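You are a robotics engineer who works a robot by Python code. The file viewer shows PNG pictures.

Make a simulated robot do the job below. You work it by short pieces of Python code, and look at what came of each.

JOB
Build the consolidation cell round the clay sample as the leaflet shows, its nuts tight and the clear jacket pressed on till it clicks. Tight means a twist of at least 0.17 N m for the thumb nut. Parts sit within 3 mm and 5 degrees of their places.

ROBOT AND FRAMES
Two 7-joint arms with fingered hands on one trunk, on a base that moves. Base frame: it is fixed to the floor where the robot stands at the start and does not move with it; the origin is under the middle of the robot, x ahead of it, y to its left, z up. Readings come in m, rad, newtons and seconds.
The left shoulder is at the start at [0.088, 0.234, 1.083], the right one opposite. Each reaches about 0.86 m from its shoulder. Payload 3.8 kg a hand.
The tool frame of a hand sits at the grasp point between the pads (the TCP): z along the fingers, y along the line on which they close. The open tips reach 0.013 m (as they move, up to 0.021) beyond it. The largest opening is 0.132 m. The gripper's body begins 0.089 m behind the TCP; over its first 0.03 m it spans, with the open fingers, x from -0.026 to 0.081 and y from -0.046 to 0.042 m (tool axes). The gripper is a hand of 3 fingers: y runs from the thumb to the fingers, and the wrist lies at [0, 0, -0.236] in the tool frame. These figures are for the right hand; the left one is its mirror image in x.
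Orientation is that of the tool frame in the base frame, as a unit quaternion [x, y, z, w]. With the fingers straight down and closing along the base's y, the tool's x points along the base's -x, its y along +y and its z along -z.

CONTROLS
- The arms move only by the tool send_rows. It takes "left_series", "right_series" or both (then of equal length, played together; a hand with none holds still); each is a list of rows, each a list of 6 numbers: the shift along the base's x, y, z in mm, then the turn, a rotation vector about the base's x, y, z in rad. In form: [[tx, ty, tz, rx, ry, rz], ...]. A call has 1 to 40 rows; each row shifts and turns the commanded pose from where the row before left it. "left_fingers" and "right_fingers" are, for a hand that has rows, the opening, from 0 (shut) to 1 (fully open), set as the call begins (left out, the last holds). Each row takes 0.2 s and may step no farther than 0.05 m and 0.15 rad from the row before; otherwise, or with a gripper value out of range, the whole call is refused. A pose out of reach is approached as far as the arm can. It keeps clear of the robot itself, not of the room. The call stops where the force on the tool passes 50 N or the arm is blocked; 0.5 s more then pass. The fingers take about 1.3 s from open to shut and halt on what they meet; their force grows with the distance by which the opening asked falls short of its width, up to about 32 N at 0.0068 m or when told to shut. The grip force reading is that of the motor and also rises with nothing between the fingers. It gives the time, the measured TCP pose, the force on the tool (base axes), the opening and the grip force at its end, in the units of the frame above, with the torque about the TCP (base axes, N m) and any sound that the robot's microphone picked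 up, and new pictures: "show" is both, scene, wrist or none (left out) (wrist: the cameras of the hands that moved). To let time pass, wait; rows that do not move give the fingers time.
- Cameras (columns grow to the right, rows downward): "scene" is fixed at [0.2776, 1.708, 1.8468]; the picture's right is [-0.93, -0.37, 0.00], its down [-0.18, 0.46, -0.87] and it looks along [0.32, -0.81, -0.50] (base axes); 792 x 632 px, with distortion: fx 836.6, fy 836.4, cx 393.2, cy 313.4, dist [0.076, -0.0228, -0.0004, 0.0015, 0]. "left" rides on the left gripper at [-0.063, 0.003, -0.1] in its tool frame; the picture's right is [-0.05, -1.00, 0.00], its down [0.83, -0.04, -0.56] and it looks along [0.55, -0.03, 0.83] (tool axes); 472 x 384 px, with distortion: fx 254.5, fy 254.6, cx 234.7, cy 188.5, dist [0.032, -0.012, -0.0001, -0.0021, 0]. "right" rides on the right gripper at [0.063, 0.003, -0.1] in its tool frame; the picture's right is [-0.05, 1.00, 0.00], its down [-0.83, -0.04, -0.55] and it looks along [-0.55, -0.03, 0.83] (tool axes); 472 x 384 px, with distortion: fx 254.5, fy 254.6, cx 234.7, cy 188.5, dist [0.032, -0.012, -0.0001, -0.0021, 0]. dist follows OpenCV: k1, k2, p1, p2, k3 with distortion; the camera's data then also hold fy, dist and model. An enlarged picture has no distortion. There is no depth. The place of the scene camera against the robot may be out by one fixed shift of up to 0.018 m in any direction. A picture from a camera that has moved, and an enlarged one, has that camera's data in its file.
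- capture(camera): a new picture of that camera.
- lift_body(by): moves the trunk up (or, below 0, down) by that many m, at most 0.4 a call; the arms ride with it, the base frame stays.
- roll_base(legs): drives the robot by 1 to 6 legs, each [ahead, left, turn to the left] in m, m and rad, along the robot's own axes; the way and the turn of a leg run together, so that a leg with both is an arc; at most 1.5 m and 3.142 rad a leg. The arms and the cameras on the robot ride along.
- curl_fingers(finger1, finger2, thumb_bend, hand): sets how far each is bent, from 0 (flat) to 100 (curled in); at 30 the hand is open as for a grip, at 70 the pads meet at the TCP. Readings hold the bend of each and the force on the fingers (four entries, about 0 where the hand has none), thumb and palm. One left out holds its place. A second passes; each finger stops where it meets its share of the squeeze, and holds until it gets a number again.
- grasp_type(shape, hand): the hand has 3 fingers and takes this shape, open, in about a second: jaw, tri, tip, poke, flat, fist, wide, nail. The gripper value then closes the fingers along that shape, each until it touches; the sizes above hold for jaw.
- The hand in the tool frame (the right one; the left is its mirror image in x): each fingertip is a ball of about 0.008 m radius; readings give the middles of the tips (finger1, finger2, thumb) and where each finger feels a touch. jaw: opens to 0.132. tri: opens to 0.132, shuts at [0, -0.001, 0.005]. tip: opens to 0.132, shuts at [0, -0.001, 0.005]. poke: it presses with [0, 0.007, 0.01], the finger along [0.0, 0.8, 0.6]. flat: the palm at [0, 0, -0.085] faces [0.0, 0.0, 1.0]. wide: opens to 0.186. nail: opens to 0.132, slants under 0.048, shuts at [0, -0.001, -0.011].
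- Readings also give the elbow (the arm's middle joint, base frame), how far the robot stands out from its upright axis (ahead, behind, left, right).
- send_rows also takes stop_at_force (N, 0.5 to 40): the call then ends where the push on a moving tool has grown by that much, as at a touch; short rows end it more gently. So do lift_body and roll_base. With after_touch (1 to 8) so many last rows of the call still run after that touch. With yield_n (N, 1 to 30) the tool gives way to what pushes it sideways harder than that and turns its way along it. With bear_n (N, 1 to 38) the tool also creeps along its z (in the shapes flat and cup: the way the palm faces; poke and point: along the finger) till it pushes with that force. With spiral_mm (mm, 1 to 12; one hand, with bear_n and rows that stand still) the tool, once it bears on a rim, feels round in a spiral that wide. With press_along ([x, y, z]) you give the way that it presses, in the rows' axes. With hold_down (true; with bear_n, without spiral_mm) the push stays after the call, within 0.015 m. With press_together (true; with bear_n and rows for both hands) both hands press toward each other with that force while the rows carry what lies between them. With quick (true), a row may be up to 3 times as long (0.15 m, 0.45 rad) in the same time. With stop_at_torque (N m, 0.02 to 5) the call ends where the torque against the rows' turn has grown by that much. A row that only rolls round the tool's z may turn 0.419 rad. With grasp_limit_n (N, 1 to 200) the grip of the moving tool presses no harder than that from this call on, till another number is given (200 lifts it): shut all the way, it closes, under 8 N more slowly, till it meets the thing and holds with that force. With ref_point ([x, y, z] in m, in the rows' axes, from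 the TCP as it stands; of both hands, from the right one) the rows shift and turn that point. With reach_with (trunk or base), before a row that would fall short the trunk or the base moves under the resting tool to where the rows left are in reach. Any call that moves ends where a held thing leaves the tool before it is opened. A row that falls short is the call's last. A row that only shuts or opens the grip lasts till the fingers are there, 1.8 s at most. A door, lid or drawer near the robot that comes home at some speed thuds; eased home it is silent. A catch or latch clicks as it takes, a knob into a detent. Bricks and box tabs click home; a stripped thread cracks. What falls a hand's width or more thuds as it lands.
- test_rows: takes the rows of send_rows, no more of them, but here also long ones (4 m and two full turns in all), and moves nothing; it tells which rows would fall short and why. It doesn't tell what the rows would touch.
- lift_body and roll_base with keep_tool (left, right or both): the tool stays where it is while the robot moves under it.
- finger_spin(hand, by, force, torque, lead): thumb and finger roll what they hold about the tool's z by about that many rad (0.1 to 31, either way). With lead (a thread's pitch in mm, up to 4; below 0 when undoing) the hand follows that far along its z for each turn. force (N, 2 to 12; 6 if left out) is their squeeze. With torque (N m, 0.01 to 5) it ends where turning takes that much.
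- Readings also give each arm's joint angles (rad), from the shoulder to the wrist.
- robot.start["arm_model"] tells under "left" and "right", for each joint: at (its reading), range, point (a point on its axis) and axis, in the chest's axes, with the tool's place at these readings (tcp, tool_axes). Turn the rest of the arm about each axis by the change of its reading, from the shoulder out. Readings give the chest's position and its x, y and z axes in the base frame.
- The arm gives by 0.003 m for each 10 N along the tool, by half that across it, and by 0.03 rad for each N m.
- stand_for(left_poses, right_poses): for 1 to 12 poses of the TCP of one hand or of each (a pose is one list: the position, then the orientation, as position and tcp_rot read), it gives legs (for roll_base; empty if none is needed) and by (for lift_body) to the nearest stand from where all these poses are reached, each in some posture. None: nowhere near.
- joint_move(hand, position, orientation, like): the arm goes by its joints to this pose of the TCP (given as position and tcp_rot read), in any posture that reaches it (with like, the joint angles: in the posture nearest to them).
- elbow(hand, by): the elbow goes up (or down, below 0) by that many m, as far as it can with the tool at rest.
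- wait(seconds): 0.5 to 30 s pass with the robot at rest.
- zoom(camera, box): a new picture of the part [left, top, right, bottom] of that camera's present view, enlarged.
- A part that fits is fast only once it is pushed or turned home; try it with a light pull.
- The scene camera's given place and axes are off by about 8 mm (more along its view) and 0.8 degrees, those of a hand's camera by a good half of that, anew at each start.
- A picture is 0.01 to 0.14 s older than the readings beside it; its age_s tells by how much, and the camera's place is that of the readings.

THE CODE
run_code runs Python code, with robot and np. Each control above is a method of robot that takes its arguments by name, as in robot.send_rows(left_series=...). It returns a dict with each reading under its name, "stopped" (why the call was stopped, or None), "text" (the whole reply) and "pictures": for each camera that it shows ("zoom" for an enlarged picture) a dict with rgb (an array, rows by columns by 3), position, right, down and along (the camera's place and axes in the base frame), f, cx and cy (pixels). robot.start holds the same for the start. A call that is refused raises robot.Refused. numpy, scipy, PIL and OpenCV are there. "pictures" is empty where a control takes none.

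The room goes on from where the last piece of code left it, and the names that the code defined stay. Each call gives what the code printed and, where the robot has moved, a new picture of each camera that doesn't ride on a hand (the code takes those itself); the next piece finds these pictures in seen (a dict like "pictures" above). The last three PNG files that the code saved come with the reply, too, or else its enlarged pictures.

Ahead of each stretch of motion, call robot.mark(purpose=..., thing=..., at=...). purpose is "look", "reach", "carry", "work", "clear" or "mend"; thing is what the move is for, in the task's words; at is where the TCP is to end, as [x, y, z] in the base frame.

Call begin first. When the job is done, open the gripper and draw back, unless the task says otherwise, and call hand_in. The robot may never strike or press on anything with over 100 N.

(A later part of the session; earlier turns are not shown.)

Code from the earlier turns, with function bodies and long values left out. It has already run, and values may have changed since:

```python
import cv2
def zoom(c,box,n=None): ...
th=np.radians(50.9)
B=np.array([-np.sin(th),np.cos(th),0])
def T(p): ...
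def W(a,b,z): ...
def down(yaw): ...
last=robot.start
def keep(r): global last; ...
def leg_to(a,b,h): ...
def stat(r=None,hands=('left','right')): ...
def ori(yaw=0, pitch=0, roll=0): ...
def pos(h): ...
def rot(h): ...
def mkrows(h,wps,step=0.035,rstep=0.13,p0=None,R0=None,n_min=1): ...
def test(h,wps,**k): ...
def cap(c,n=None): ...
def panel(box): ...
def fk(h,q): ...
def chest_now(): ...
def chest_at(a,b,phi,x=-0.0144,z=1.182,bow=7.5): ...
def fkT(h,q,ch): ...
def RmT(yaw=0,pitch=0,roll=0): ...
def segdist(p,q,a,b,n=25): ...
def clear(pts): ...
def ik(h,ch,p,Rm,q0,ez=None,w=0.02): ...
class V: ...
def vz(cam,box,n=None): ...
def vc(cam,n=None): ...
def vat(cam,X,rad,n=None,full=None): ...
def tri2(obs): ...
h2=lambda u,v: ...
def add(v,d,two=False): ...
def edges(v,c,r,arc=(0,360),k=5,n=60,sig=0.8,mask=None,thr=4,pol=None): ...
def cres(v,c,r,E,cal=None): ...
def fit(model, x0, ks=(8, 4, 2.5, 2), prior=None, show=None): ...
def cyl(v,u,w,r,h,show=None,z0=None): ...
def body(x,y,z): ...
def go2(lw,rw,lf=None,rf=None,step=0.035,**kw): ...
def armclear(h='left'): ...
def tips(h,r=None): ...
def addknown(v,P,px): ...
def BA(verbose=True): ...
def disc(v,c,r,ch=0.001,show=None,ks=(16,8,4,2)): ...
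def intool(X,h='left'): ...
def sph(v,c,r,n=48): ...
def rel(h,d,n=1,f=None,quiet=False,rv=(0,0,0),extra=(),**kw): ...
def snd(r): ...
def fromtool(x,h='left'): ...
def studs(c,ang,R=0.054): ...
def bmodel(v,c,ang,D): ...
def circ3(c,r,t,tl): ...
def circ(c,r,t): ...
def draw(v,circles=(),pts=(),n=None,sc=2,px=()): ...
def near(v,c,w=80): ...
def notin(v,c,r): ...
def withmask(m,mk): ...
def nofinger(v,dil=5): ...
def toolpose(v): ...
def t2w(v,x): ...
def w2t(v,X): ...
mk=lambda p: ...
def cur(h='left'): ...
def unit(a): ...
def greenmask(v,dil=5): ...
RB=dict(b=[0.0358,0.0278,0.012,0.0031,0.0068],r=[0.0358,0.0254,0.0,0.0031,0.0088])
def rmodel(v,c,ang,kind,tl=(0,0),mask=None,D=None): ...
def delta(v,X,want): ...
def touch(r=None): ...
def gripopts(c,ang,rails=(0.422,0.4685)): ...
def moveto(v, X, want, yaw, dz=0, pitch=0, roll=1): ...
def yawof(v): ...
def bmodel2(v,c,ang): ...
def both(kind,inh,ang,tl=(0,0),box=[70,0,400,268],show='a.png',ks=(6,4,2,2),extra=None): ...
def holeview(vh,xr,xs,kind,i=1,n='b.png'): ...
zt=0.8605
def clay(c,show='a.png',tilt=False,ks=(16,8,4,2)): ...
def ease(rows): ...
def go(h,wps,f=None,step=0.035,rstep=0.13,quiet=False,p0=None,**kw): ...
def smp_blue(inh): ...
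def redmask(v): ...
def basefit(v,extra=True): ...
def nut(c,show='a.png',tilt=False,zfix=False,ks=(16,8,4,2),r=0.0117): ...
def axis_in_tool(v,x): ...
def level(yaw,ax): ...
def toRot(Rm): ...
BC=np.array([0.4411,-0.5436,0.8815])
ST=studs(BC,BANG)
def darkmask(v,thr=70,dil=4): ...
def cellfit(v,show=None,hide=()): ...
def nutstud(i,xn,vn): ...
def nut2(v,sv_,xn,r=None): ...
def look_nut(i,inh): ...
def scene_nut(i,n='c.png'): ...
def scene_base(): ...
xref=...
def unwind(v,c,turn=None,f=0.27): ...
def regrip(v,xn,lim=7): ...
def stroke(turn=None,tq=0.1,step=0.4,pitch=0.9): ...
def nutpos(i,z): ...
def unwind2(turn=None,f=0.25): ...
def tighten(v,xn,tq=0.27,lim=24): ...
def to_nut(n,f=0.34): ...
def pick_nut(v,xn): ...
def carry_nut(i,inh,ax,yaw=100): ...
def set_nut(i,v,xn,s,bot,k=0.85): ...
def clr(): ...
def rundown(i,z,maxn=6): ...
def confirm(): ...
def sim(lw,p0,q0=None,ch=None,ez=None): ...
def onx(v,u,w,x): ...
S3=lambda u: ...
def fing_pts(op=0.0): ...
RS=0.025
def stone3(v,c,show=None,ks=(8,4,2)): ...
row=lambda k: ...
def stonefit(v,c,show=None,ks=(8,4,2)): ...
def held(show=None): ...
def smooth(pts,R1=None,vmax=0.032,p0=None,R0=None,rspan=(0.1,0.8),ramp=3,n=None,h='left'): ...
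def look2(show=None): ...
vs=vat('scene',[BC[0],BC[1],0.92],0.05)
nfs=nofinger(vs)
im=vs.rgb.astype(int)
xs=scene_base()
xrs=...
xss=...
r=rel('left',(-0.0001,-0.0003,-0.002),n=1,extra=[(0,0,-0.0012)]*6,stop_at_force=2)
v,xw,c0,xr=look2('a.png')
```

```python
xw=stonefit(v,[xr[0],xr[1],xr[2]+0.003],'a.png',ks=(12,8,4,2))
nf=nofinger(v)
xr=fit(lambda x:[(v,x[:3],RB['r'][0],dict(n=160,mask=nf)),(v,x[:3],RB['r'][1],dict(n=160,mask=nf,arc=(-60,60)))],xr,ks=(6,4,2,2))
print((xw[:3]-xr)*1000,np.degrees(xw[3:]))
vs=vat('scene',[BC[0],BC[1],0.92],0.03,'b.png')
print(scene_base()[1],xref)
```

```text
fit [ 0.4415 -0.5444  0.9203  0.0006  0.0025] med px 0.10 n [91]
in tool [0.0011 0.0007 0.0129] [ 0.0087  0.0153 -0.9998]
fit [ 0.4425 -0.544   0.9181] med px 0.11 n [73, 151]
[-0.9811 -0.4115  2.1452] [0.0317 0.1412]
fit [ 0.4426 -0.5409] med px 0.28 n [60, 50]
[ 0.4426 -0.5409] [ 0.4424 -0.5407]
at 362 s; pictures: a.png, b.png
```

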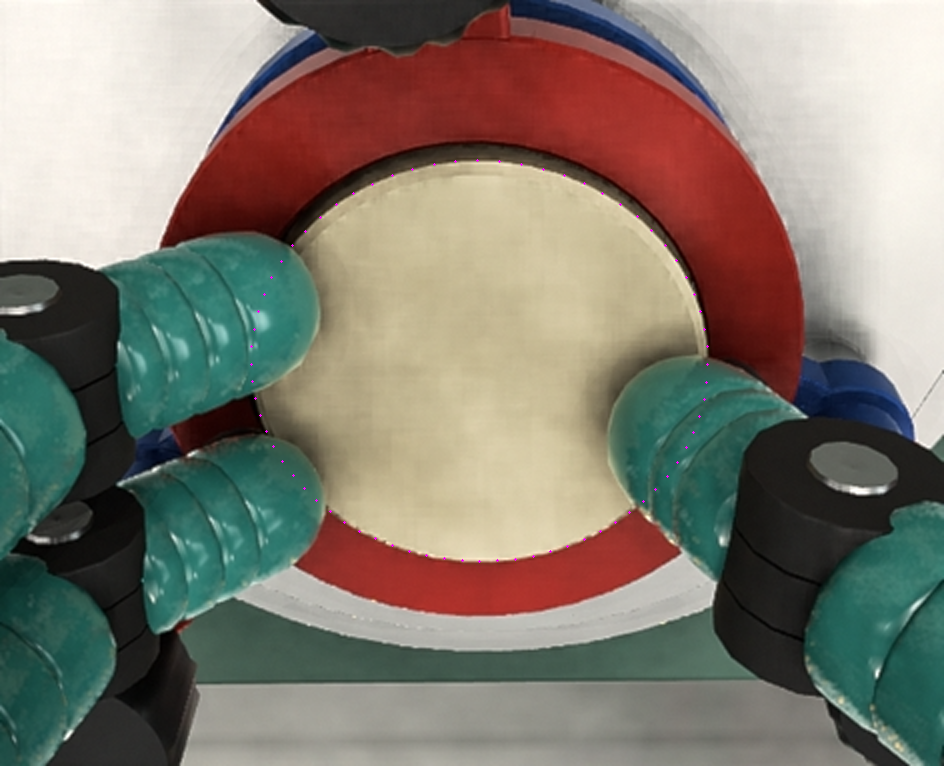

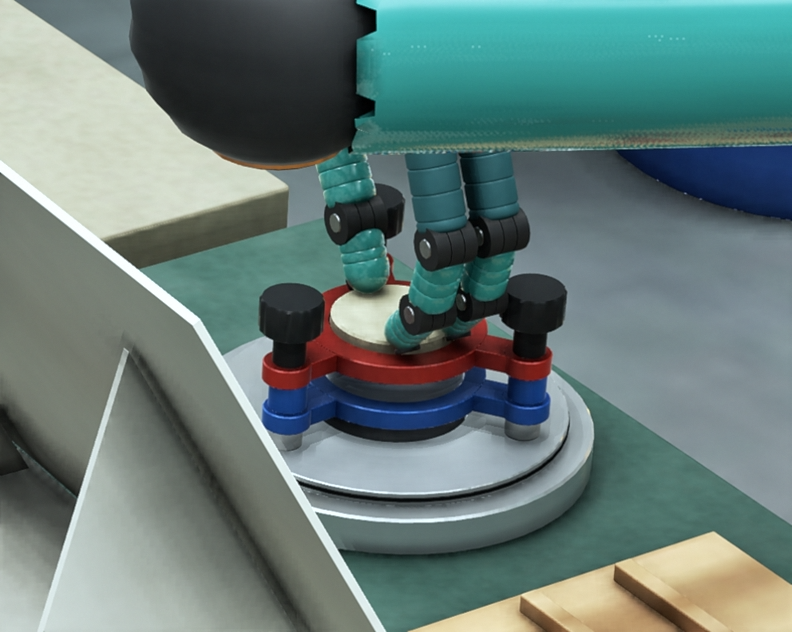

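```python
q0=np.array([1.2,1.7,-1.4,1.5,-1.2,1.1,-0.5])
vs=vat('scene',[0.867,-0.63,0.87],0.04,'a.png')
XC=fit(lambda x:[(vs,(x[0],x[1],zt+x[2]),x[3],dict(n=80,arc=(-60,180))),(vs,(x[0],x[1],zt+x[4]),x[5],dict(n=60)),(vs,(x[0],x[1],zt),x[3],dict(n=60,arc=near(vs,[0.867,-0.63,0.86])))],[0.867,-0.63,0.0065,0.028,0.025,0.0135],ks=(10,6,3,2),show='b.png')
for b,phi in ((-0.40,-60),(-0.43,-62),(-0.43,-59.4),(-0.45,-59.4)):
    ch=chest_at(0.152,b,phi)
    for ez in (None,1.30,1.35):
        q,e,pts=ik('left',ch,np.array([XC[0],XC[1],0.883]),RmT(-20,0,1),q0,ez=ez)
        print(b,phi,ez,'err %.4f elb %s clr %.3f q %s'%(e,pts[3].round(3),clear(pts),q.round(2)))
```

```text
fit [ 0.8667 -0.6322  0.0065  0.0283  0.0276  0.014 ] med px 0.22 n [80, 60, 55]
-0.4 -60 None err 0.0000 elb [ 0.677 -0.412  1.181] clr 0.040 q [ 1.39  1.09 -1.48  0.75 -1.33  1.35 -0.95]
-0.4 -60 1.3 err 0.0001 elb [ 0.653 -0.46   1.236] clr 0.064 q [ 1.73  0.95 -2.57  0.74 -0.41  1.09 -1.18]
-0.4 -60 1.35 err 0.0001 elb [ 0.653 -0.46   1.236] clr 0.065 q [ 1.74  0.95 -2.57  0.74 -0.41  1.09 -1.18]
-0.43 -62 None err 0.0000 elb [ 0.693 -0.403  1.194] clr 0.052 q [ 1.33  1.27 -1.47  0.97 -1.33  1.3  -0.88]
-0.43 -62 1.3 err 0.0000 elb [ 0.668 -0.464  1.263] clr 0.080 q [ 1.8   1.11 -2.57  0.96 -0.53  0.99 -1.14]
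-0.43 -62 1.35 err 0.0000 elb [ 0.668 -0.464  1.263] clr 0.080 q [ 1.8   1.11 -2.57  0.96 -0.53  0.99 -1.14]
-0.43 -59.4 None err 0.0000 elb [ 0.686 -0.407  1.189] clr 0.047 q [ 1.36  1.18 -1.48  0.89 -1.34  1.32 -0.91]
-0.43 -59.4 1.3 err 0.0000 elb [ 0.661 -0.465  1.254] clr 0.074 q [ 1.78  1.03 -2.57  0.88 -0.48  1.02 -1.16]
-0.43 -59.4 1.35 err 0.0001 elb [ 0.661 -0.465  1.254] clr 0.074 q [ 1.78  1.03 -2.57  0.88 -0.48  1.02 -1.16]
-0.45 -59.4 None err 0.0000 elb [ 0.69  -0.405  1.194] clr 0.051 q [ 1.34  1.25 -1.47  0.98 -1.34  1.3  -0.9 ]
-0.45 -59.4 1.3 err 0.0000 elb [ 0.666 -0.467  1.265] clr 0.080 q [ 1.81  1.09 -2.57  0.97 -0.53  0.98 -1.15]
-0.45 -59.4 1.35 err 0.0000 elb [ 0.666 -0.467  1.265] clr 0.080 q [ 1.81  1.09 -2.57  0.97 -0.53  0.98 -1.15]
at 362 s; pictures: a.png, b.png
```

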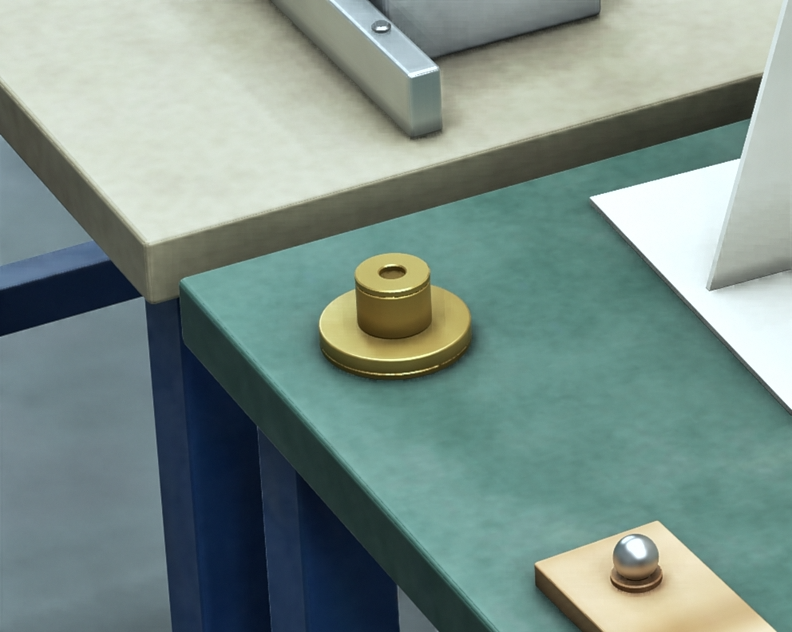

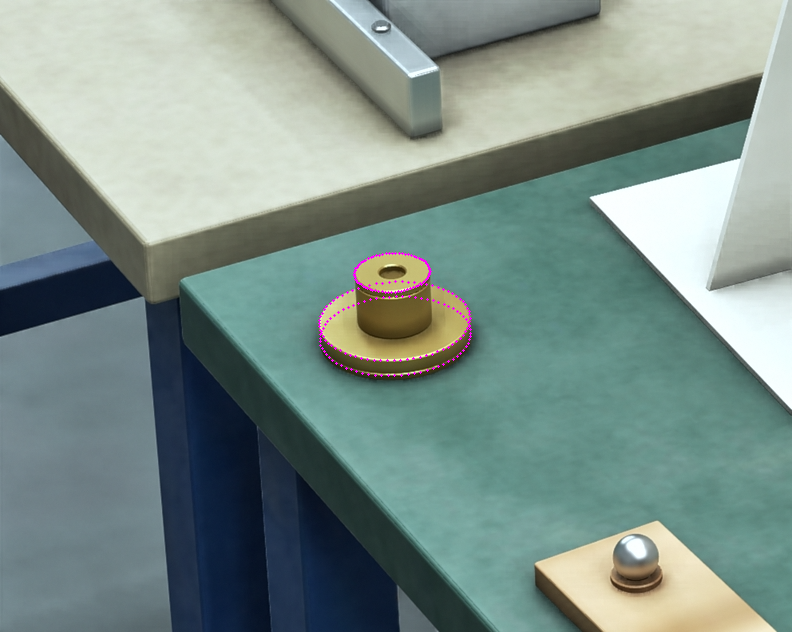

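```python
def basepose():
    x,y,h=last['robot x, y, heading'];p=T(np.array([x,y,0]));return np.array([p[0],p[1],np.degrees(h-th)])
def carryover(P,A,B):
    # table point P while standing at A -> the same robot-fixed point when standing at B
    t=np.radians(B[2]-A[2]);c,s=np.cos(t),np.sin(t);d=np.array(P[:2])-A[:2]
    return np.array([B[0]+c*d[0]-s*d[1],B[1]+s*d[0]+c*d[1],P[2]])
SL=np.array([0.152,-0.281,-59.4]);SC=np.array([0.15,-0.44,-62.])
A=basepose();P1=carryover([0.835,-0.63,1.16],SC,A);print(P1)
robot.mark(purpose='clear',thing='top porous stone',at=list(W(BC[0],BC[1],0.98)))
rel('left',(0,0,0),n=1,f=0.29,quiet=True)
p0=cur()
rows,X=smooth([(p0[0],p0[1],0.975),(p0[0]+0.02,p0[1]+0.008,1.07),(0.57,-0.51,1.16),(0.70,-0.475,1.19),P1],ori(-8,0,1),vmax=0.038,p0=p0)
print(len(rows),robot.test_rows(left_series=rows)['text'].split('\n')[0]);print(X.round(3)[-8:])
robot.mark(purpose='reach',thing='loading cap',at=list(W(XC[0],XC[1],0.886)))
r=keep(robot.send_rows(left_series=rows,left_fingers=0.36));stat(r,('left',));snd(r);armclear()
if not r['stopped']:
    r=keep(robot.roll_base(legs=[leg_to(SC[0],SC[1],th+np.radians(SC[2]))]));stat(r,('left',));snd(r);armclear()
vat('scene',[BC[0],BC[1],0.92],0.04,'a.png');vc('left','b.png')
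```

```text
[ 0.8452 -0.4403  1.16  ]
Traceback (most recent call last):
  File "code116", line 13, in <module>
    print(len(rows),robot.test_rows(left_series=rows)['text'].split('\n')[0]);print(X.round(3)[-8:])
                    ~~~~~~~~~~~~~~~^^^^^^^^^^^^^^^^^^
Refused: the rows must be a list of 1 to 40 entries
at 363 s; pictures: scene
```

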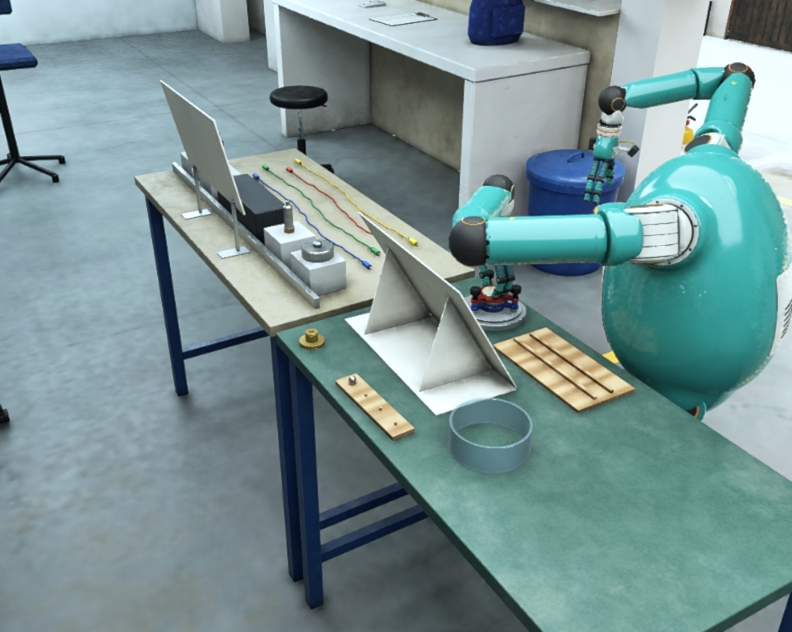

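```python
print(len(rows),p0,X[:3],X[-3:]); stat(None,('left',)); touch()
```

```text
507 [-18.1566  -0.5448   0.9333] [[-18.1566  -0.5448   0.9333]
 [-18.1566  -0.5448   0.9405]
 [-18.1566  -0.5448   0.9579]] [[ 0.8227 -0.4454  1.1686]
 [ 0.8387 -0.4418  1.1625]
 [ 0.8452 -0.4403  1.16  ]]
t 362.8 stopped None | base [ 0.0645 -0.2811] -59.4 chest [-70.1996  -0.2649   1.1821] bow -7.3 [-0.48, 0.001]
  left [-55.3534  -0.5457   0.9331] yaw/pitch/roll [-3.2  0.7  1. ] F [-53.3  -1.1   0.9] M [-1.78 -0.01  0.03] w 0.0407 g 0.1 elb [-70.1343  -0.3344   1.1803] q [1.433, 0.929, -1.229, 2.039, -1.609, 1.541, 0.815]
[0.0, 0.0, 0.0, 0.0, 0.3, 0.0] [[-0.012, 0.0266, 0.0049], [0.0117, 0.0266, 0.0051], [-0.0002, -0.0313, 0.0042]] []
at 363 s; pictures: none, as the robot has not moved
```

```python
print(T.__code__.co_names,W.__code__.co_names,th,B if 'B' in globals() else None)
import types
users=[k for k,f in list(globals().items()) if isinstance(f,types.FunctionType) and 'A' in f.__code__.co_names];print(users)
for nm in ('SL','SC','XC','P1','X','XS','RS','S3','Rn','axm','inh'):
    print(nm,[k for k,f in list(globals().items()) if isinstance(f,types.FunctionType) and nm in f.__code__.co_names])
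```

```text
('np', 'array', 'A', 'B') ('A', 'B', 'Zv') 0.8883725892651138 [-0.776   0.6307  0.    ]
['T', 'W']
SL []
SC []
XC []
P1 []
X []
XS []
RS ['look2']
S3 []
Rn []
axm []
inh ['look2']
at 363 s; pictures: none, as the robot has not moved
```

```python
A=np.array([B[1],-B[0],0.]);print(A,np.cos(th),np.sin(th));stat(None,('left',))
assert np.linalg.norm(cur()-[0.4414,-0.5436,0.9337])<0.004
bp=basepose();P1=carryover([0.835,-0.63,1.16],SC,bp);print(bp,P1)
p0=cur()
rows,X=smooth([(p0[0],p0[1],0.975),(p0[0]+0.02,p0[1]+0.008,1.07),(0.57,-0.51,1.16),(0.70,-0.475,1.19),P1],ori(-8,0,1),vmax=0.038,p0=p0)
txt=robot.test_rows(left_series=rows)['text'].split('\n')[0];print(len(rows),txt);print(X.round(3)[-8:])
assert txt.startswith('every')
robot.mark(purpose='reach',thing='loading cap',at=list(W(XC[0],XC[1],0.886)))
r=keep(robot.send_rows(left_series=rows,left_fingers=0.36));stat(r,('left',));snd(r);armclear()
if not r['stopped']:
    r=keep(robot.roll_base(legs=[leg_to(SC[0],SC[1],th+np.radians(SC[2]))]));stat(r,('left',));snd(r);armclear()
vat('scene',[BC[0],BC[1],0.92],0.04,'a.png');vc('left','b.png')
```

```text
[0.6307 0.776  0.    ] 0.6306758074312863 0.7760464070665459
t 362.8 stopped None | base [ 0.1524 -0.2811] -59.4 chest [ 0.142  -0.2649  1.1821] bow -7.3 [-0.48, 0.001]
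  left [ 0.4422 -0.5457  0.9331] yaw/pitch/roll [-3.2  0.7  1. ] F [ 1.  -1.1  0.9] M [-0.   -0.01  0.03] w 0.0407 g 0.1 elb [ 0.6519 -0.3344  1.1803] q [1.433, 0.929, -1.229, 2.039, -1.609, 1.541, 0.815]
[  0.1524  -0.2811 -59.4371] [ 0.8452 -0.4403  1.16  ]
19 every row is in reach
[[ 0.658 -0.486  1.186]
 [ 0.693 -0.477  1.19 ]
 [ 0.729 -0.468  1.189]
 [ 0.764 -0.459  1.184]
 [ 0.799 -0.451  1.177]
 [ 0.824 -0.445  1.169]
 [ 0.839 -0.442  1.163]
 [ 0.845 -0.44   1.16 ]]
t 367.1 stopped None | base [ 0.1524 -0.2811] -59.4 chest [ 0.1418 -0.2647  1.1824] bow -7.2 [-0.48, 0.001]
  left [ 0.8444 -0.4398  1.1577] yaw/pitch/roll [-8.4 -0.1  0.8] F [-0.1  0.2  0.1] M [-0.    0.02  0.  ] w 0.0478 g 0.1 elb [ 0.6752 -0.2154  1.2993] q [1.77, 1.386, -1.307, 0.962, -1.433, 1.892, -0.691]
   >> ["left joints allow a turn about the tool's z of: [2.269, -3.665]"]
arm clearance 0.190
t 369.1 stopped None | base [ 0.1519 -0.4387] -62.0 chest [ 0.1401 -0.4243  1.1827] bow -7.2 [-0.481, 0.001]
  left [ 0.834  -0.6292  1.16  ] yaw/pitch/roll [-10.8  -0.1   0.7] F [ 0.8 -0.   0.1] M [ 0.03 -0.01 -0.02] w 0.0478 g 0.0 elb [ 0.6745 -0.3979  1.2972] q [1.77, 1.388, -1.307, 0.967, -1.433, 1.892, -0.688]
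arm clearance 0.185
at 369 s; pictures: scene, a.png, b.png
```

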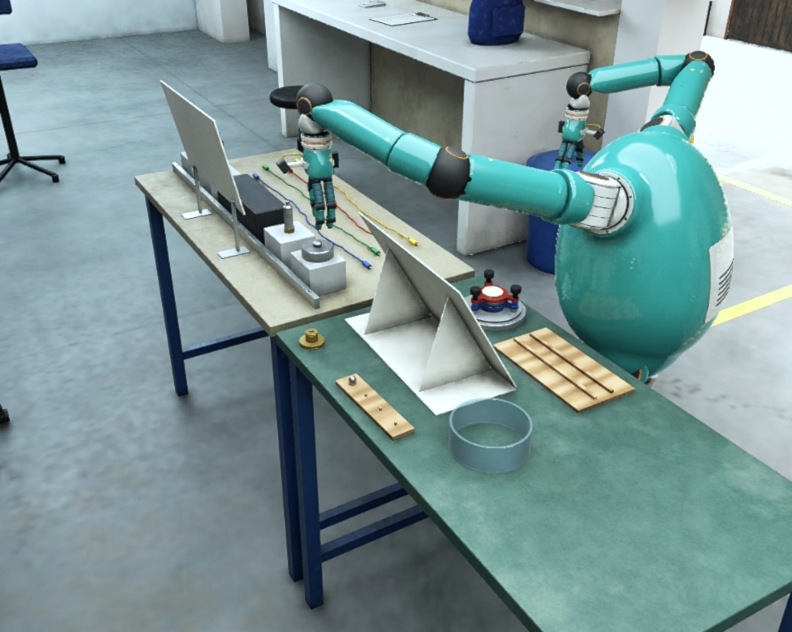

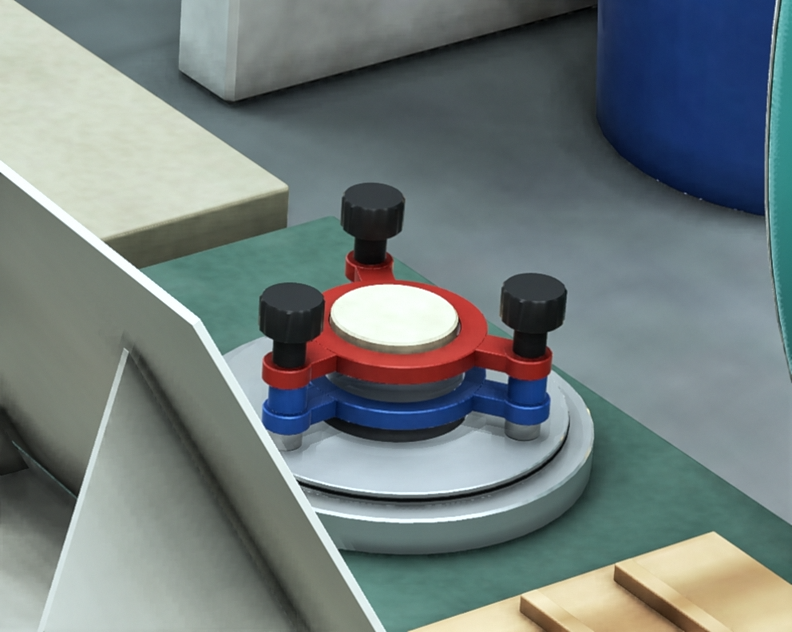

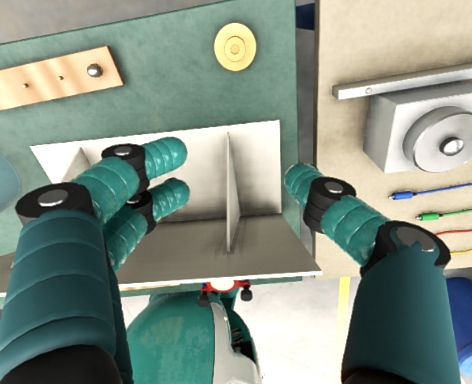

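```python
def capmodel(v,x,D,mask=None,tl=(0,0)):
    rf,hf,rb,hb,rs=D;kw=dict(mask=mask) if mask else {}
    c=lambda h:(x[0]+tl[0]*(hb-h),x[1]+tl[1]*(hb-h),x[2]-(hb-h),tl[0],tl[1])
    return [(v,c(hf),rf,dict(n=100,**kw)),(v,c(hb),rb,dict(n=60,**kw)),(v,c(hb),rs,dict(n=40,**kw))]
v=vat('left',[XC[0],XC[1],0.875],0.04,'c.png')
DC=[0.028,0.007,0.0138,0.0275,0.005]
xc=fit(lambda x:capmodel(v,[x[0],x[1],zt+0.0275],DC),XC[:2],ks=(24,12,6,3,2))
p0=cur();tp=np.array([xc[0],xc[1]-0.002,0.93])
sim([((tp[0]-0.005,tp[1],1.05),ori(-10,0,1)),(tp,None),((tp[0],tp[1],0.886),None)],p0)
rows,X=smooth([(tp[0]-0.006,tp[1],1.06),(tp[0],tp[1],0.98),tp],ori(-10,0,1),vmax=0.038,p0=p0)
r=keep(robot.send_rows(left_series=rows));stat(r,('left',));snd(r);armclear()
v=vat('left',[xc[0],xc[1],0.877],0.04,'a.png')
```

```text
fit [ 0.867  -0.6278] med px 0.41 n [87, 35, 24]
[ 0.848 -0.629  1.105] err 0.0000 elb [ 0.68  -0.393  1.279] clr 0.163 [ 1.66  1.4  -1.32  1.   -1.41  1.77 -0.69]
[ 0.862 -0.63   1.05 ] err 0.0000 elb [ 0.684 -0.394  1.258] clr 0.140 [ 1.55  1.38 -1.34  0.98 -1.4   1.66 -0.71]
[ 0.865 -0.63   0.99 ] err 0.0000 elb [ 0.688 -0.392  1.235] clr 0.110 [ 1.44  1.37 -1.35  1.02 -1.39  1.54 -0.7 ]
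[ 0.867 -0.63   0.93 ] err 0.0000 elb [ 0.69  -0.396  1.21 ] clr 0.076 [ 1.34  1.33 -1.36  1.   -1.38  1.42 -0.71]
[ 0.867 -0.63   0.908] err 0.0000 elb [ 0.69  -0.399  1.2  ] clr 0.063 [ 1.3   1.31 -1.37  0.99 -1.38  1.38 -0.72]
[ 0.867 -0.63   0.886] err 0.0000 elb [ 0.689 -0.402  1.189] clr 0.049 [ 1.27  1.28 -1.37  0.97 -1.38  1.34 -0.72]
t 371.5 stopped None | base [ 0.1519 -0.4388] -62.0 chest [ 0.1408 -0.4249  1.1832] bow -7.2 [-0.481, 0.001]
  left [ 0.8652 -0.6307  0.9306] yaw/pitch/roll [-10.3   0.    0.9] F [-0.3  0.8 -0.5] M [0.   0.03 0.03] w 0.0478 g 0.0 elb [ 0.6908 -0.3947  1.2079] q [1.323, 1.332, -1.328, 1.009, -1.396, 1.428, -0.712]
   >> ["left joints allow a turn about the tool's z of: [2.269, -3.665]"]
arm clearance 0.075
at 372 s; pictures: scene, c.png, a.png
```

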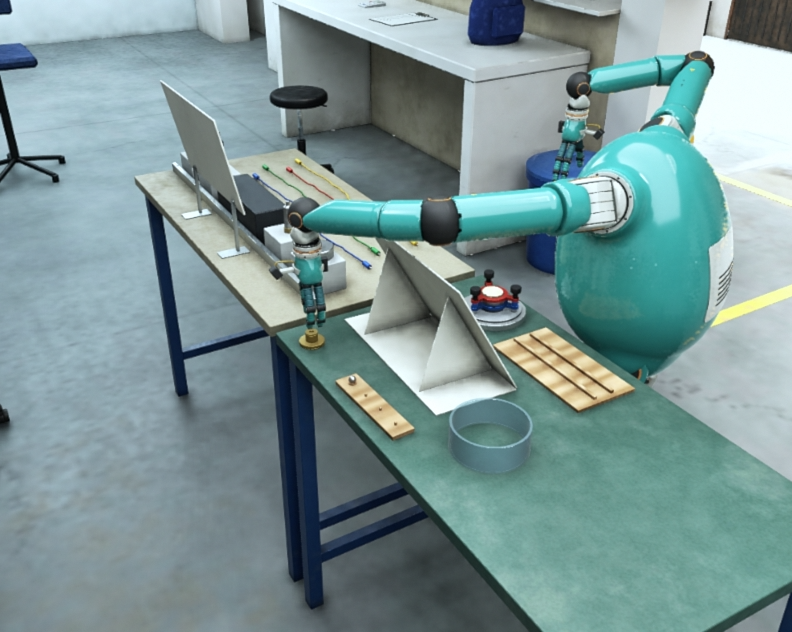

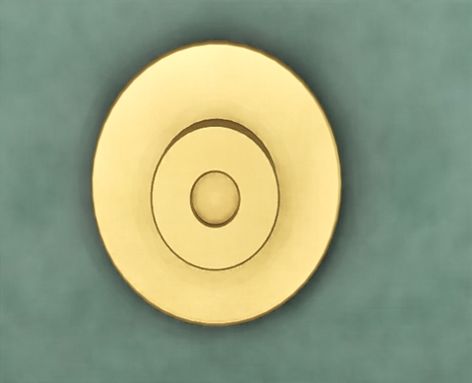

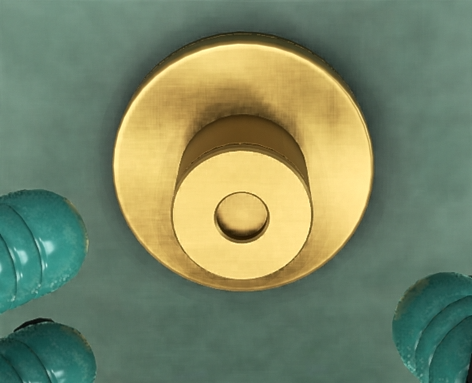

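```python
nf=nofinger(v)
xx=fit(lambda x:capmodel(v,[x[0],x[1],zt+x[5]],[x[2],0.007,x[3],x[5],x[4]],mask=nf),[xc[0],xc[1],0.028,0.0138,0.005,0.0275],ks=(12,6,3,2,2),show='a.png')
DC=[xx[2],0.007,xx[3],xx[5],xx[4]];xc=np.array([xx[0],xx[1],zt+xx[5]]);print(w2t(v,xc))
r=keep(robot.elbow(hand='left',by=0.05));stat(r,('left',));armclear()
def capfit(c,show=None,tilt=False,ks=(12,6,3,2),rad=0.04):
    v=vat('left',np.array(c[:3])-[0,0,0.012],rad);nf=nofinger(v)
    if tilt: x=fit(lambda x:capmodel(v,x[:3],DC,mask=nf,tl=x[3:5]),list(c[:3])+[0,0],ks=ks,show=show);print('axis',axis_in_tool(v,x))
    else: x=fit(lambda x:capmodel(v,x,DC,mask=nf),c[:3],ks=ks,show=show)
    print('in tool',w2t(v,x[:3]));return v,x
v,xc=capfit(xc,'b.png')
```

```text
fit [ 0.8659 -0.6289  0.0281  0.0136  0.0055  0.0281] med px 0.17 n [97, 60, 40]
[0.0005 0.0007 0.0416]
t 373.1 stopped None | base [ 0.1519 -0.4388] -62.0 chest [ 0.1404 -0.4249  1.1831] bow -7.0 [-0.481, 0.001]
  left [ 0.8653 -0.6306  0.9303] yaw/pitch/roll [-10.3   0.    0.9] F [ 0.3 -0.2 -0.1] M [ 0.01 -0.01  0.01] w 0.0478 g 0.1 elb [ 0.6822 -0.4138  1.2546] q [1.651, 1.312, -1.97, 1.004, -1.038, 1.23, -0.787]
arm clearance 0.101
fit [ 0.866  -0.6288  0.8887] med px 0.17 n [97, 60, 40]
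in tool [0.0004 0.0008 0.0413]
at 373 s; pictures: scene, a.png, b.png
```

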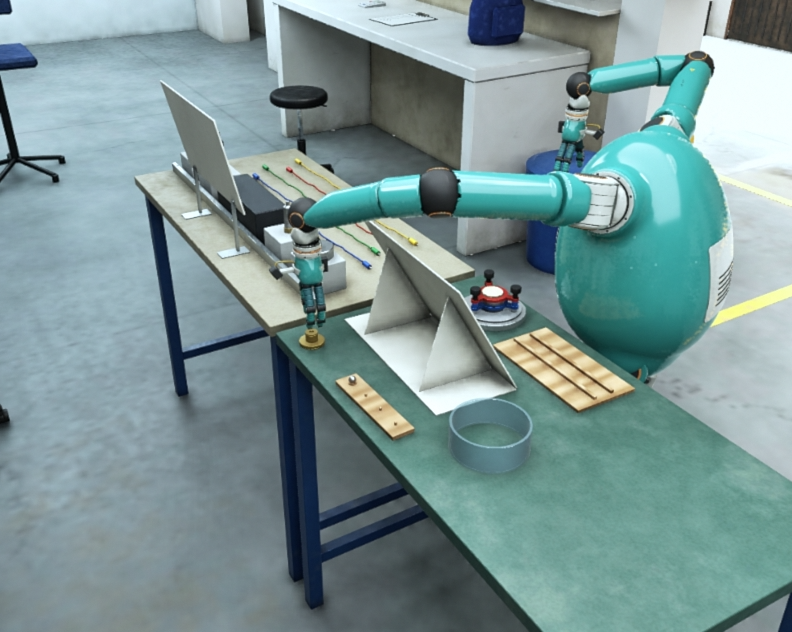

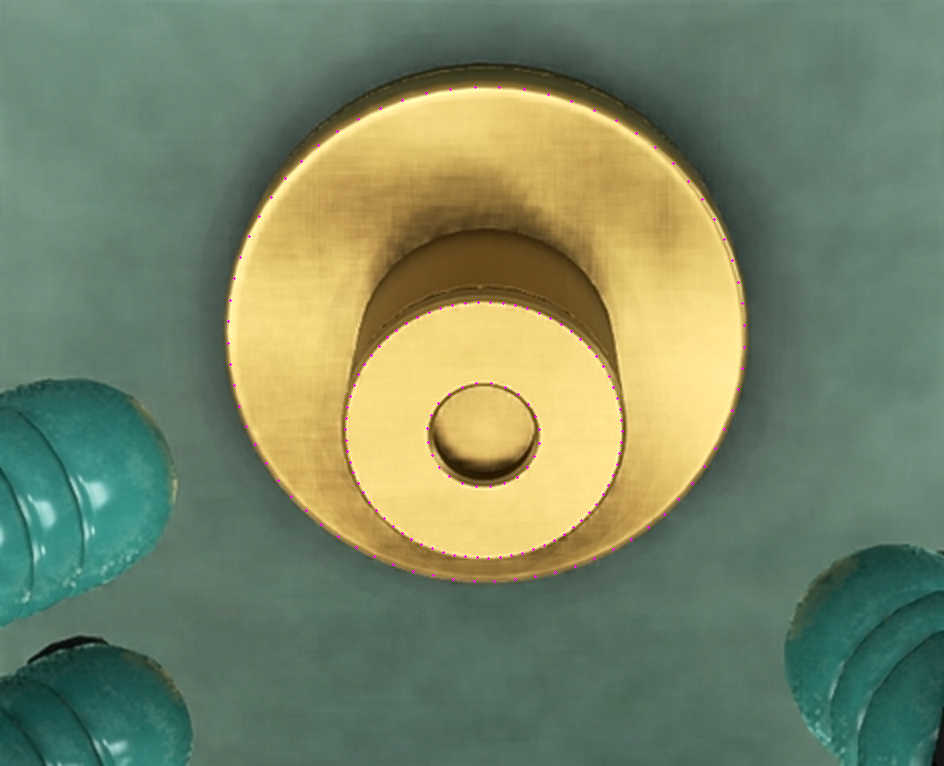

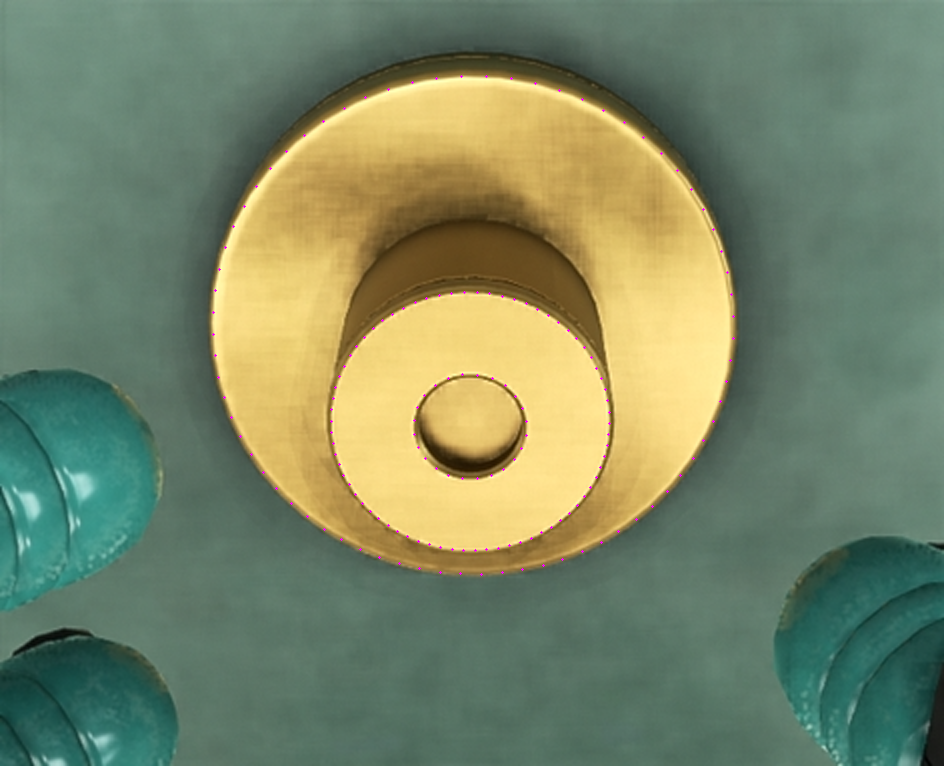

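```python
WC=np.array([0,0.0018,-0.0035])
d=delta(v,xc,WC)
rel('left',(d[0],d[1],d[2]+0.014),n=2,f=0.3,extra=[(0,0,-0.008),(0,0,-0.004),(0,0,-0.002)]);armclear()
v,xc=capfit(xc,'a.png')
d=delta(v,xc,WC);print(d)
if np.linalg.norm(d)<0.004:
    r=keep(robot.send_rows(left_series=[[float(x) for x in list(W(*d)*1000)]+[0,0,0]]+[[0.]*6]*3,left_fingers=0.0,grasp_limit_n=18));stat(r,('left',));touch()
    v,xc=capfit(xc,'b.png',tilt=True)
```

```text
t 374.3 stopped None | base [ 0.1519 -0.4388] -62.0 chest [ 0.1403 -0.425   1.1831] bow -7.0 [-0.481, 0.001]
  left [ 0.8665 -0.6322  0.8852] yaw/pitch/roll [-10.3  -0.1   0.8] F [0.2 0.3 0.1] M [ 0.03 -0.03 -0.01] w 0.0404 g 0.1 elb [ 0.6803 -0.4214  1.2311] q [1.553, 1.265, -1.955, 0.972, -1.025, 1.152, -0.796]
   >> ["left joints allow a turn about the tool's z of: [2.269, -3.84]"]
arm clearance 0.071
fit [ 0.8667 -0.6295  0.8902] med px 0.14 n [58, 59, 40]
in tool [-0.0005  0.0028 -0.0043]
[0.0007 0.0009 0.0008]
t 375.6 stopped None | base [ 0.1519 -0.4388] -62.0 chest [ 0.1403 -0.4247  1.1831] bow -7.0 [-0.481, 0.001]
  left [ 0.8658 -0.6302  0.8855] yaw/pitch/roll [-10.2  -0.1   0.9] F [-0.3  0.3  0.1] M [-0.04 -0.   -0.03] w 0.0235 g 0.9 elb [ 0.6834 -0.4238  1.2308] q [1.553, 1.267, -1.955, 0.972, -1.026, 1.152, -0.798]
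[0.2, 0.6, 0.0, 0.0, 0.2, 0.1] [[-0.0114, 0.0196, 0.0044], [0.012, 0.018, 0.0051], [0.0004, -0.0221, 0.0036]] ['left_touch: [-, [0.0074, 0.0121, 0.0055], [-0.0004, -0.0132, 0.0038]]']
fit [ 0.8649 -0.6297  0.8906 -0.0001  0.0004] med px 0.14 n [47, 55, 40]
axis [ 0.0014  0.0166 -0.9999]
in tool [-0.0001  0.0015 -0.0042]
at 376 s; pictures: scene, a.png, b.png
```

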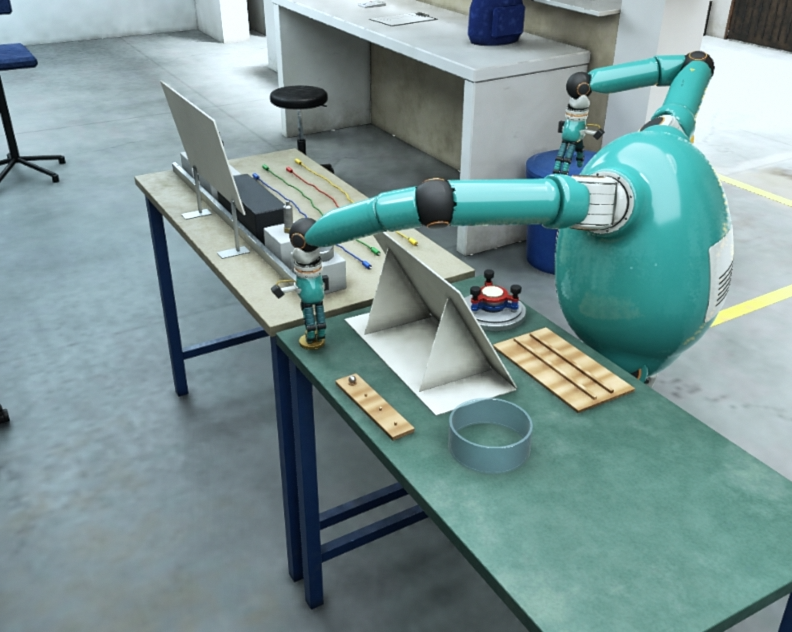

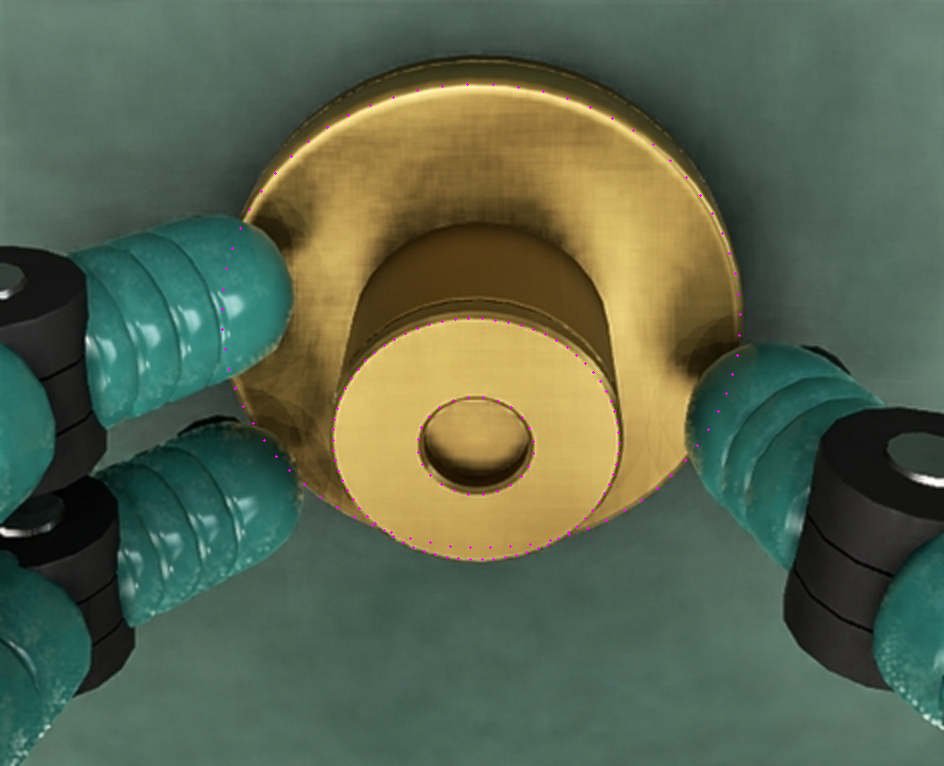

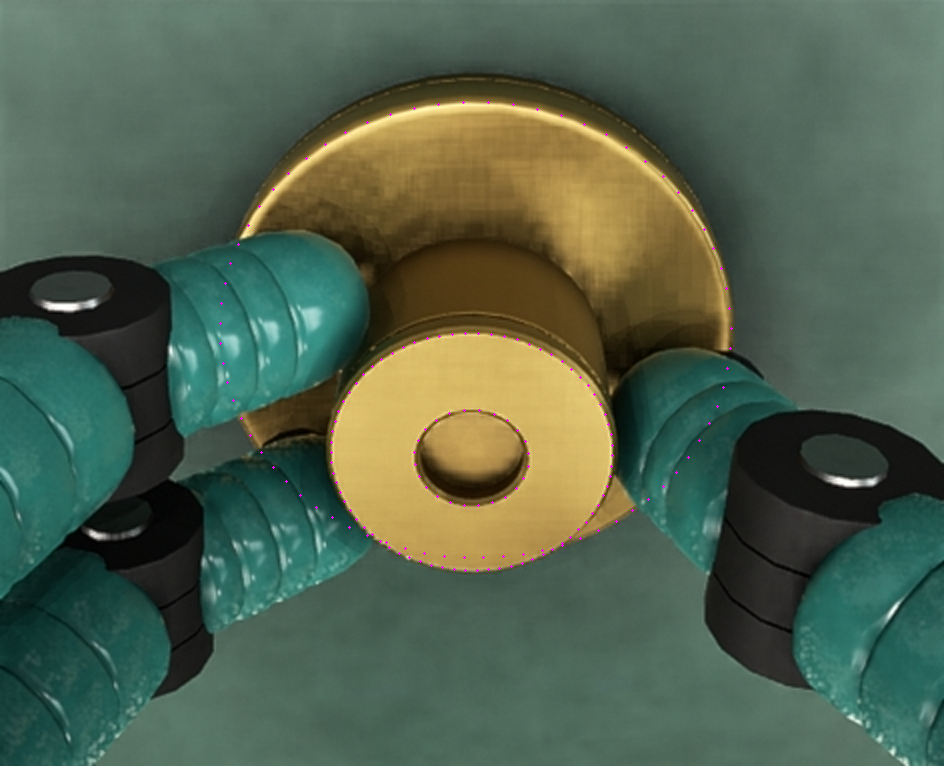

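```python
r=keep(robot.send_rows(left_series=[[0.]*6]*3,left_fingers=0.0));stat(r,('left',));touch()
if r['left_grip_force']>12:
    robot.mark(purpose='carry',thing='loading cap',at=list(W(BC[0],BC[1],0.944)))
    r=keep(robot.send_rows(left_series=[[0,0,z,0,0,0] for z in (3.,6.,7.,4.)]));stat(r,('left',));touch();armclear()
    v,xc=capfit(t2w(vc('left'),[0,0.0015,-0.004]),'a.png',tilt=True)
```

```text
t 376.5 stopped None | base [ 0.1519 -0.4388] -62.0 chest [ 0.1403 -0.425   1.1831] bow -7.0 [-0.481, 0.001]
  left [ 0.8656 -0.6306  0.8851] yaw/pitch/roll [-10.3   0.    1. ] F [-0.7 -0.1  0.1] M [-0.02 -0.01 -0.02] w 0.021 g 12.5 elb [ 0.6834 -0.4238  1.2308] q [1.552, 1.267, -1.955, 0.974, -1.026, 1.15, -0.798]
[5.3, 4.8, 0.1, 0.0, 10.4, 0.1] [[-0.0126, 0.0174, 0.0048], [0.0109, 0.0159, 0.0045], [0.0003, -0.019, 0.0042]] ['left_touch: [[-0.0084, 0.0127, 0.0047], [0.0082, 0.0107, 0.0049], [0.0005, -0.0132, 0.0042]]']
t 377.6 stopped None | base [ 0.1519 -0.4388] -62.0 chest [ 0.1406 -0.4249  1.1831] bow -7.0 [-0.481, 0.001]
  left [ 0.8676 -0.6321  0.9053] yaw/pitch/roll [-10.3   0.    0.9] F [-0.3  0.1 -1.7] M [ 0.    0.01 -0.01] w 0.0201 g 17.8 elb [ 0.6833 -0.4206  1.2415] q [1.59, 1.292, -1.95, 0.988, -1.038, 1.189, -0.792]
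[8.2, 7.9, 0.0, 0.1, 15.6, 0.0] [[-0.0126, 0.0174, 0.0048], [0.0109, 0.0159, 0.0045], [0.0003, -0.019, 0.0042]] ['left_touch: [[-0.0086, 0.0126, 0.0059], [0.0085, 0.0114, 0.0044], [-0.0009, -0.013, 0.0035]]']
arm clearance 0.084
fit [ 0.8673 -0.6288  0.9094 -0.0182 -0.0122] med px 0.17 n [45, 46, 40]
axis [-0.0155  0.0303 -0.9994]
in tool [-0.0005  0.0022 -0.0044]
at 378 s; pictures: scene, a.png
```

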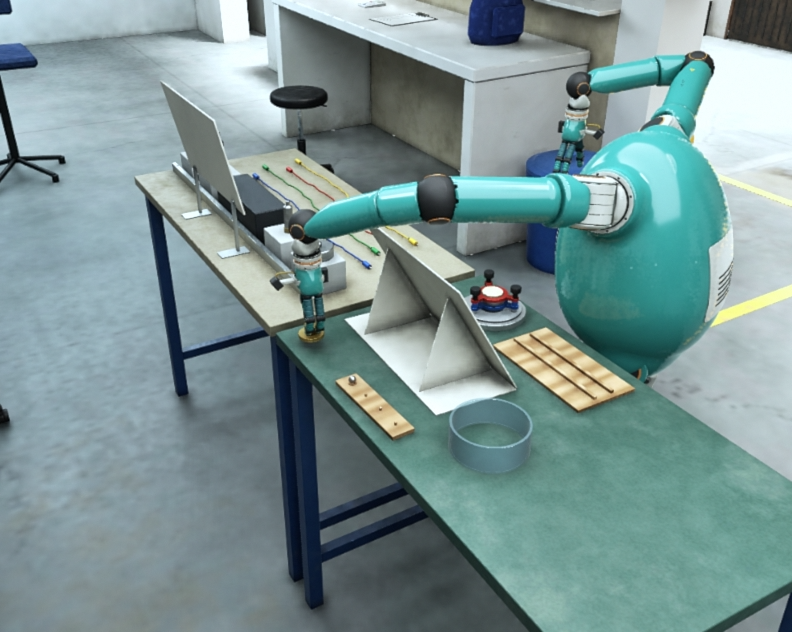

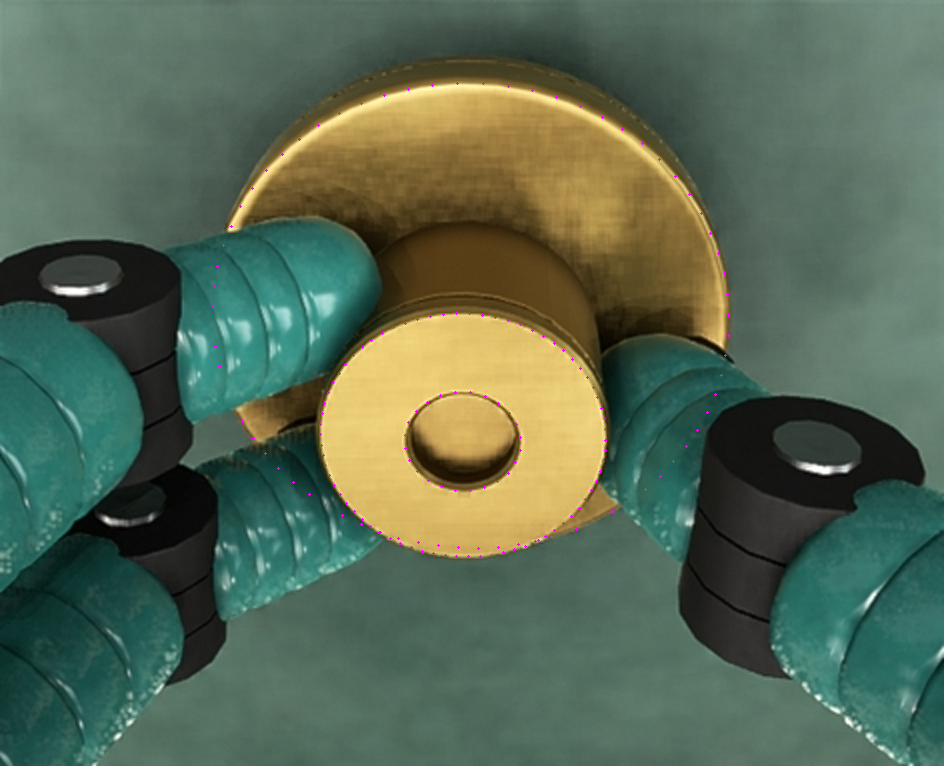

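```python
inh=w2t(v,xc[:3]);ax=axis_in_tool(v,xc)
bp=basepose();P1=carryover([0.61,-0.50,1.17],SL,bp);print(P1)
p0=cur()
rows,X=smooth([(0.862,-0.63,1.0),(0.845,-0.63,1.12),(0.79,-0.64,1.19),(0.71,-0.66,1.20),P1],None,vmax=0.034,p0=p0)
txt=robot.test_rows(left_series=rows)['text'].split('\n')[0];print(len(rows),txt);print(X.round(3)[-10:])
assert txt.startswith('every')
r=keep(robot.send_rows(left_series=rows));stat(r,('left',));snd(r);armclear()
assert not r['stopped']
r=keep(robot.roll_base(legs=[leg_to(SL[0],SL[1],th+np.radians(SL[2]))]));stat(r,('left',));snd(r);armclear();touch()
assert not r['stopped']
v,xc=capfit(t2w(vc('left'),inh),'a.png',tilt=True)
inh=w2t(v,xc[:3]);ax=axis_in_tool(v,xc)
Rm=level(-3.6,ax);tp=np.array([0.4415,-0.5440,0.9203+0.028+0.022])-Rm@inh
sim([((tp[0]+0.04,tp[1]+0.01,1.08),toRot(Rm)),(tp,None),(tp-[0,0,0.022],None)],cur())
```

```text
[ 0.5994 -0.6785  1.17  ]
18 every row is in reach
[[ 0.829 -0.632  1.154]
 [ 0.807 -0.637  1.18 ]
 [ 0.776 -0.643  1.193]
 [ 0.743 -0.652  1.198]
 [ 0.709 -0.66   1.2  ]
 [ 0.676 -0.667  1.197]
 [ 0.643 -0.672  1.188]
 [ 0.62  -0.676  1.179]
 [ 0.605 -0.678  1.173]
 [ 0.599 -0.678  1.17 ]]
t 381.6 stopped None | base [ 0.1519 -0.4389] -62.0 chest [ 0.1406 -0.4253  1.1831] bow -7.1 [-0.481, 0.001]
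  left [ 0.5982 -0.6784  1.1716] yaw/pitch/roll [-10.3   0.    1. ] F [-0.3 -0.3 -2.2] M [0.05 0.   0.02] w 0.02 g 17.7 elb [ 0.6355 -0.3884  1.3841] q [2.334, 1.37, -1.885, 1.716, -1.004, 1.609, 0.03]
   >> ["left joints allow a turn about the tool's z of: [3.142, -3.142]"]
arm clearance 0.271
t 383.6 stopped None | base [ 0.1476 -0.2815] -59.4 chest [ 0.1378 -0.2677  1.1836] bow -7.1 [-0.481, 0.0]
  left [ 0.6071 -0.497   1.1709] yaw/pitch/roll [-7.6  0.1  0.8] F [ 0.5  0.4 -2.1] M [ 0.03  0.03 -0.03] w 0.0201 g 18.0 elb [ 0.6312 -0.2043  1.3845] q [2.332, 1.372, -1.885, 1.717, -1.002, 1.607, 0.031]
arm clearance 0.281
[9.5, 7.2, 0.0, 0.1, 15.4, 0.0] [[-0.0115, 0.0175, 0.0045], [0.0117, 0.0161, 0.0045], [0.0003, -0.019, 0.0042]] ['left_touch: [[-0.0087, 0.0136, 0.0053], [0.0081, 0.0106, 0.0048], [0.0004, -0.0124, 0.0035]]']
fit [ 0.608  -0.4966  1.1747 -0.0054 -0.0203] med px 0.19 n [48, 40, 39]
axis [-0.0024  0.0368 -0.9993]
in tool [-0.0006  0.0021 -0.0045]
[ 0.544 -0.517  1.125] err 0.0000 elb [ 0.624 -0.236  1.389] clr 0.282 [ 2.3   1.27 -1.89  1.87 -1.    1.45  0.26]
[ 0.481 -0.536  1.08 ] err 0.0000 elb [ 0.608 -0.285  1.39 ] clr 0.288 [ 2.27  1.12 -1.89  1.96 -1.02  1.3   0.48]
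[ 0.461 -0.541  1.023] err 0.0000 elb [ 0.605 -0.315  1.374] clr 0.273 [ 2.19  1.03 -1.93  2.01 -1.11  1.17  0.58]
[ 0.441 -0.546  0.966] err 0.0000 elb [ 0.598 -0.35   1.351] clr 0.254 [ 2.1   0.93 -1.97  2.02 -1.22  1.04  0.69]
[ 0.441 -0.546  0.955] err 0.0000 elb [ 0.598 -0.354  1.346] clr 0.249 [ 2.09  0.91 -1.98  2.02 -1.24  1.02  0.7 ]
[ 0.441 -0.546  0.944] err 0.0000 elb [ 0.598 -0.358  1.34 ] clr 0.244 [ 2.07  0.9  -1.99  2.02 -1.27  1.    0.71]
at 384 s; pictures: scene, a.png
```

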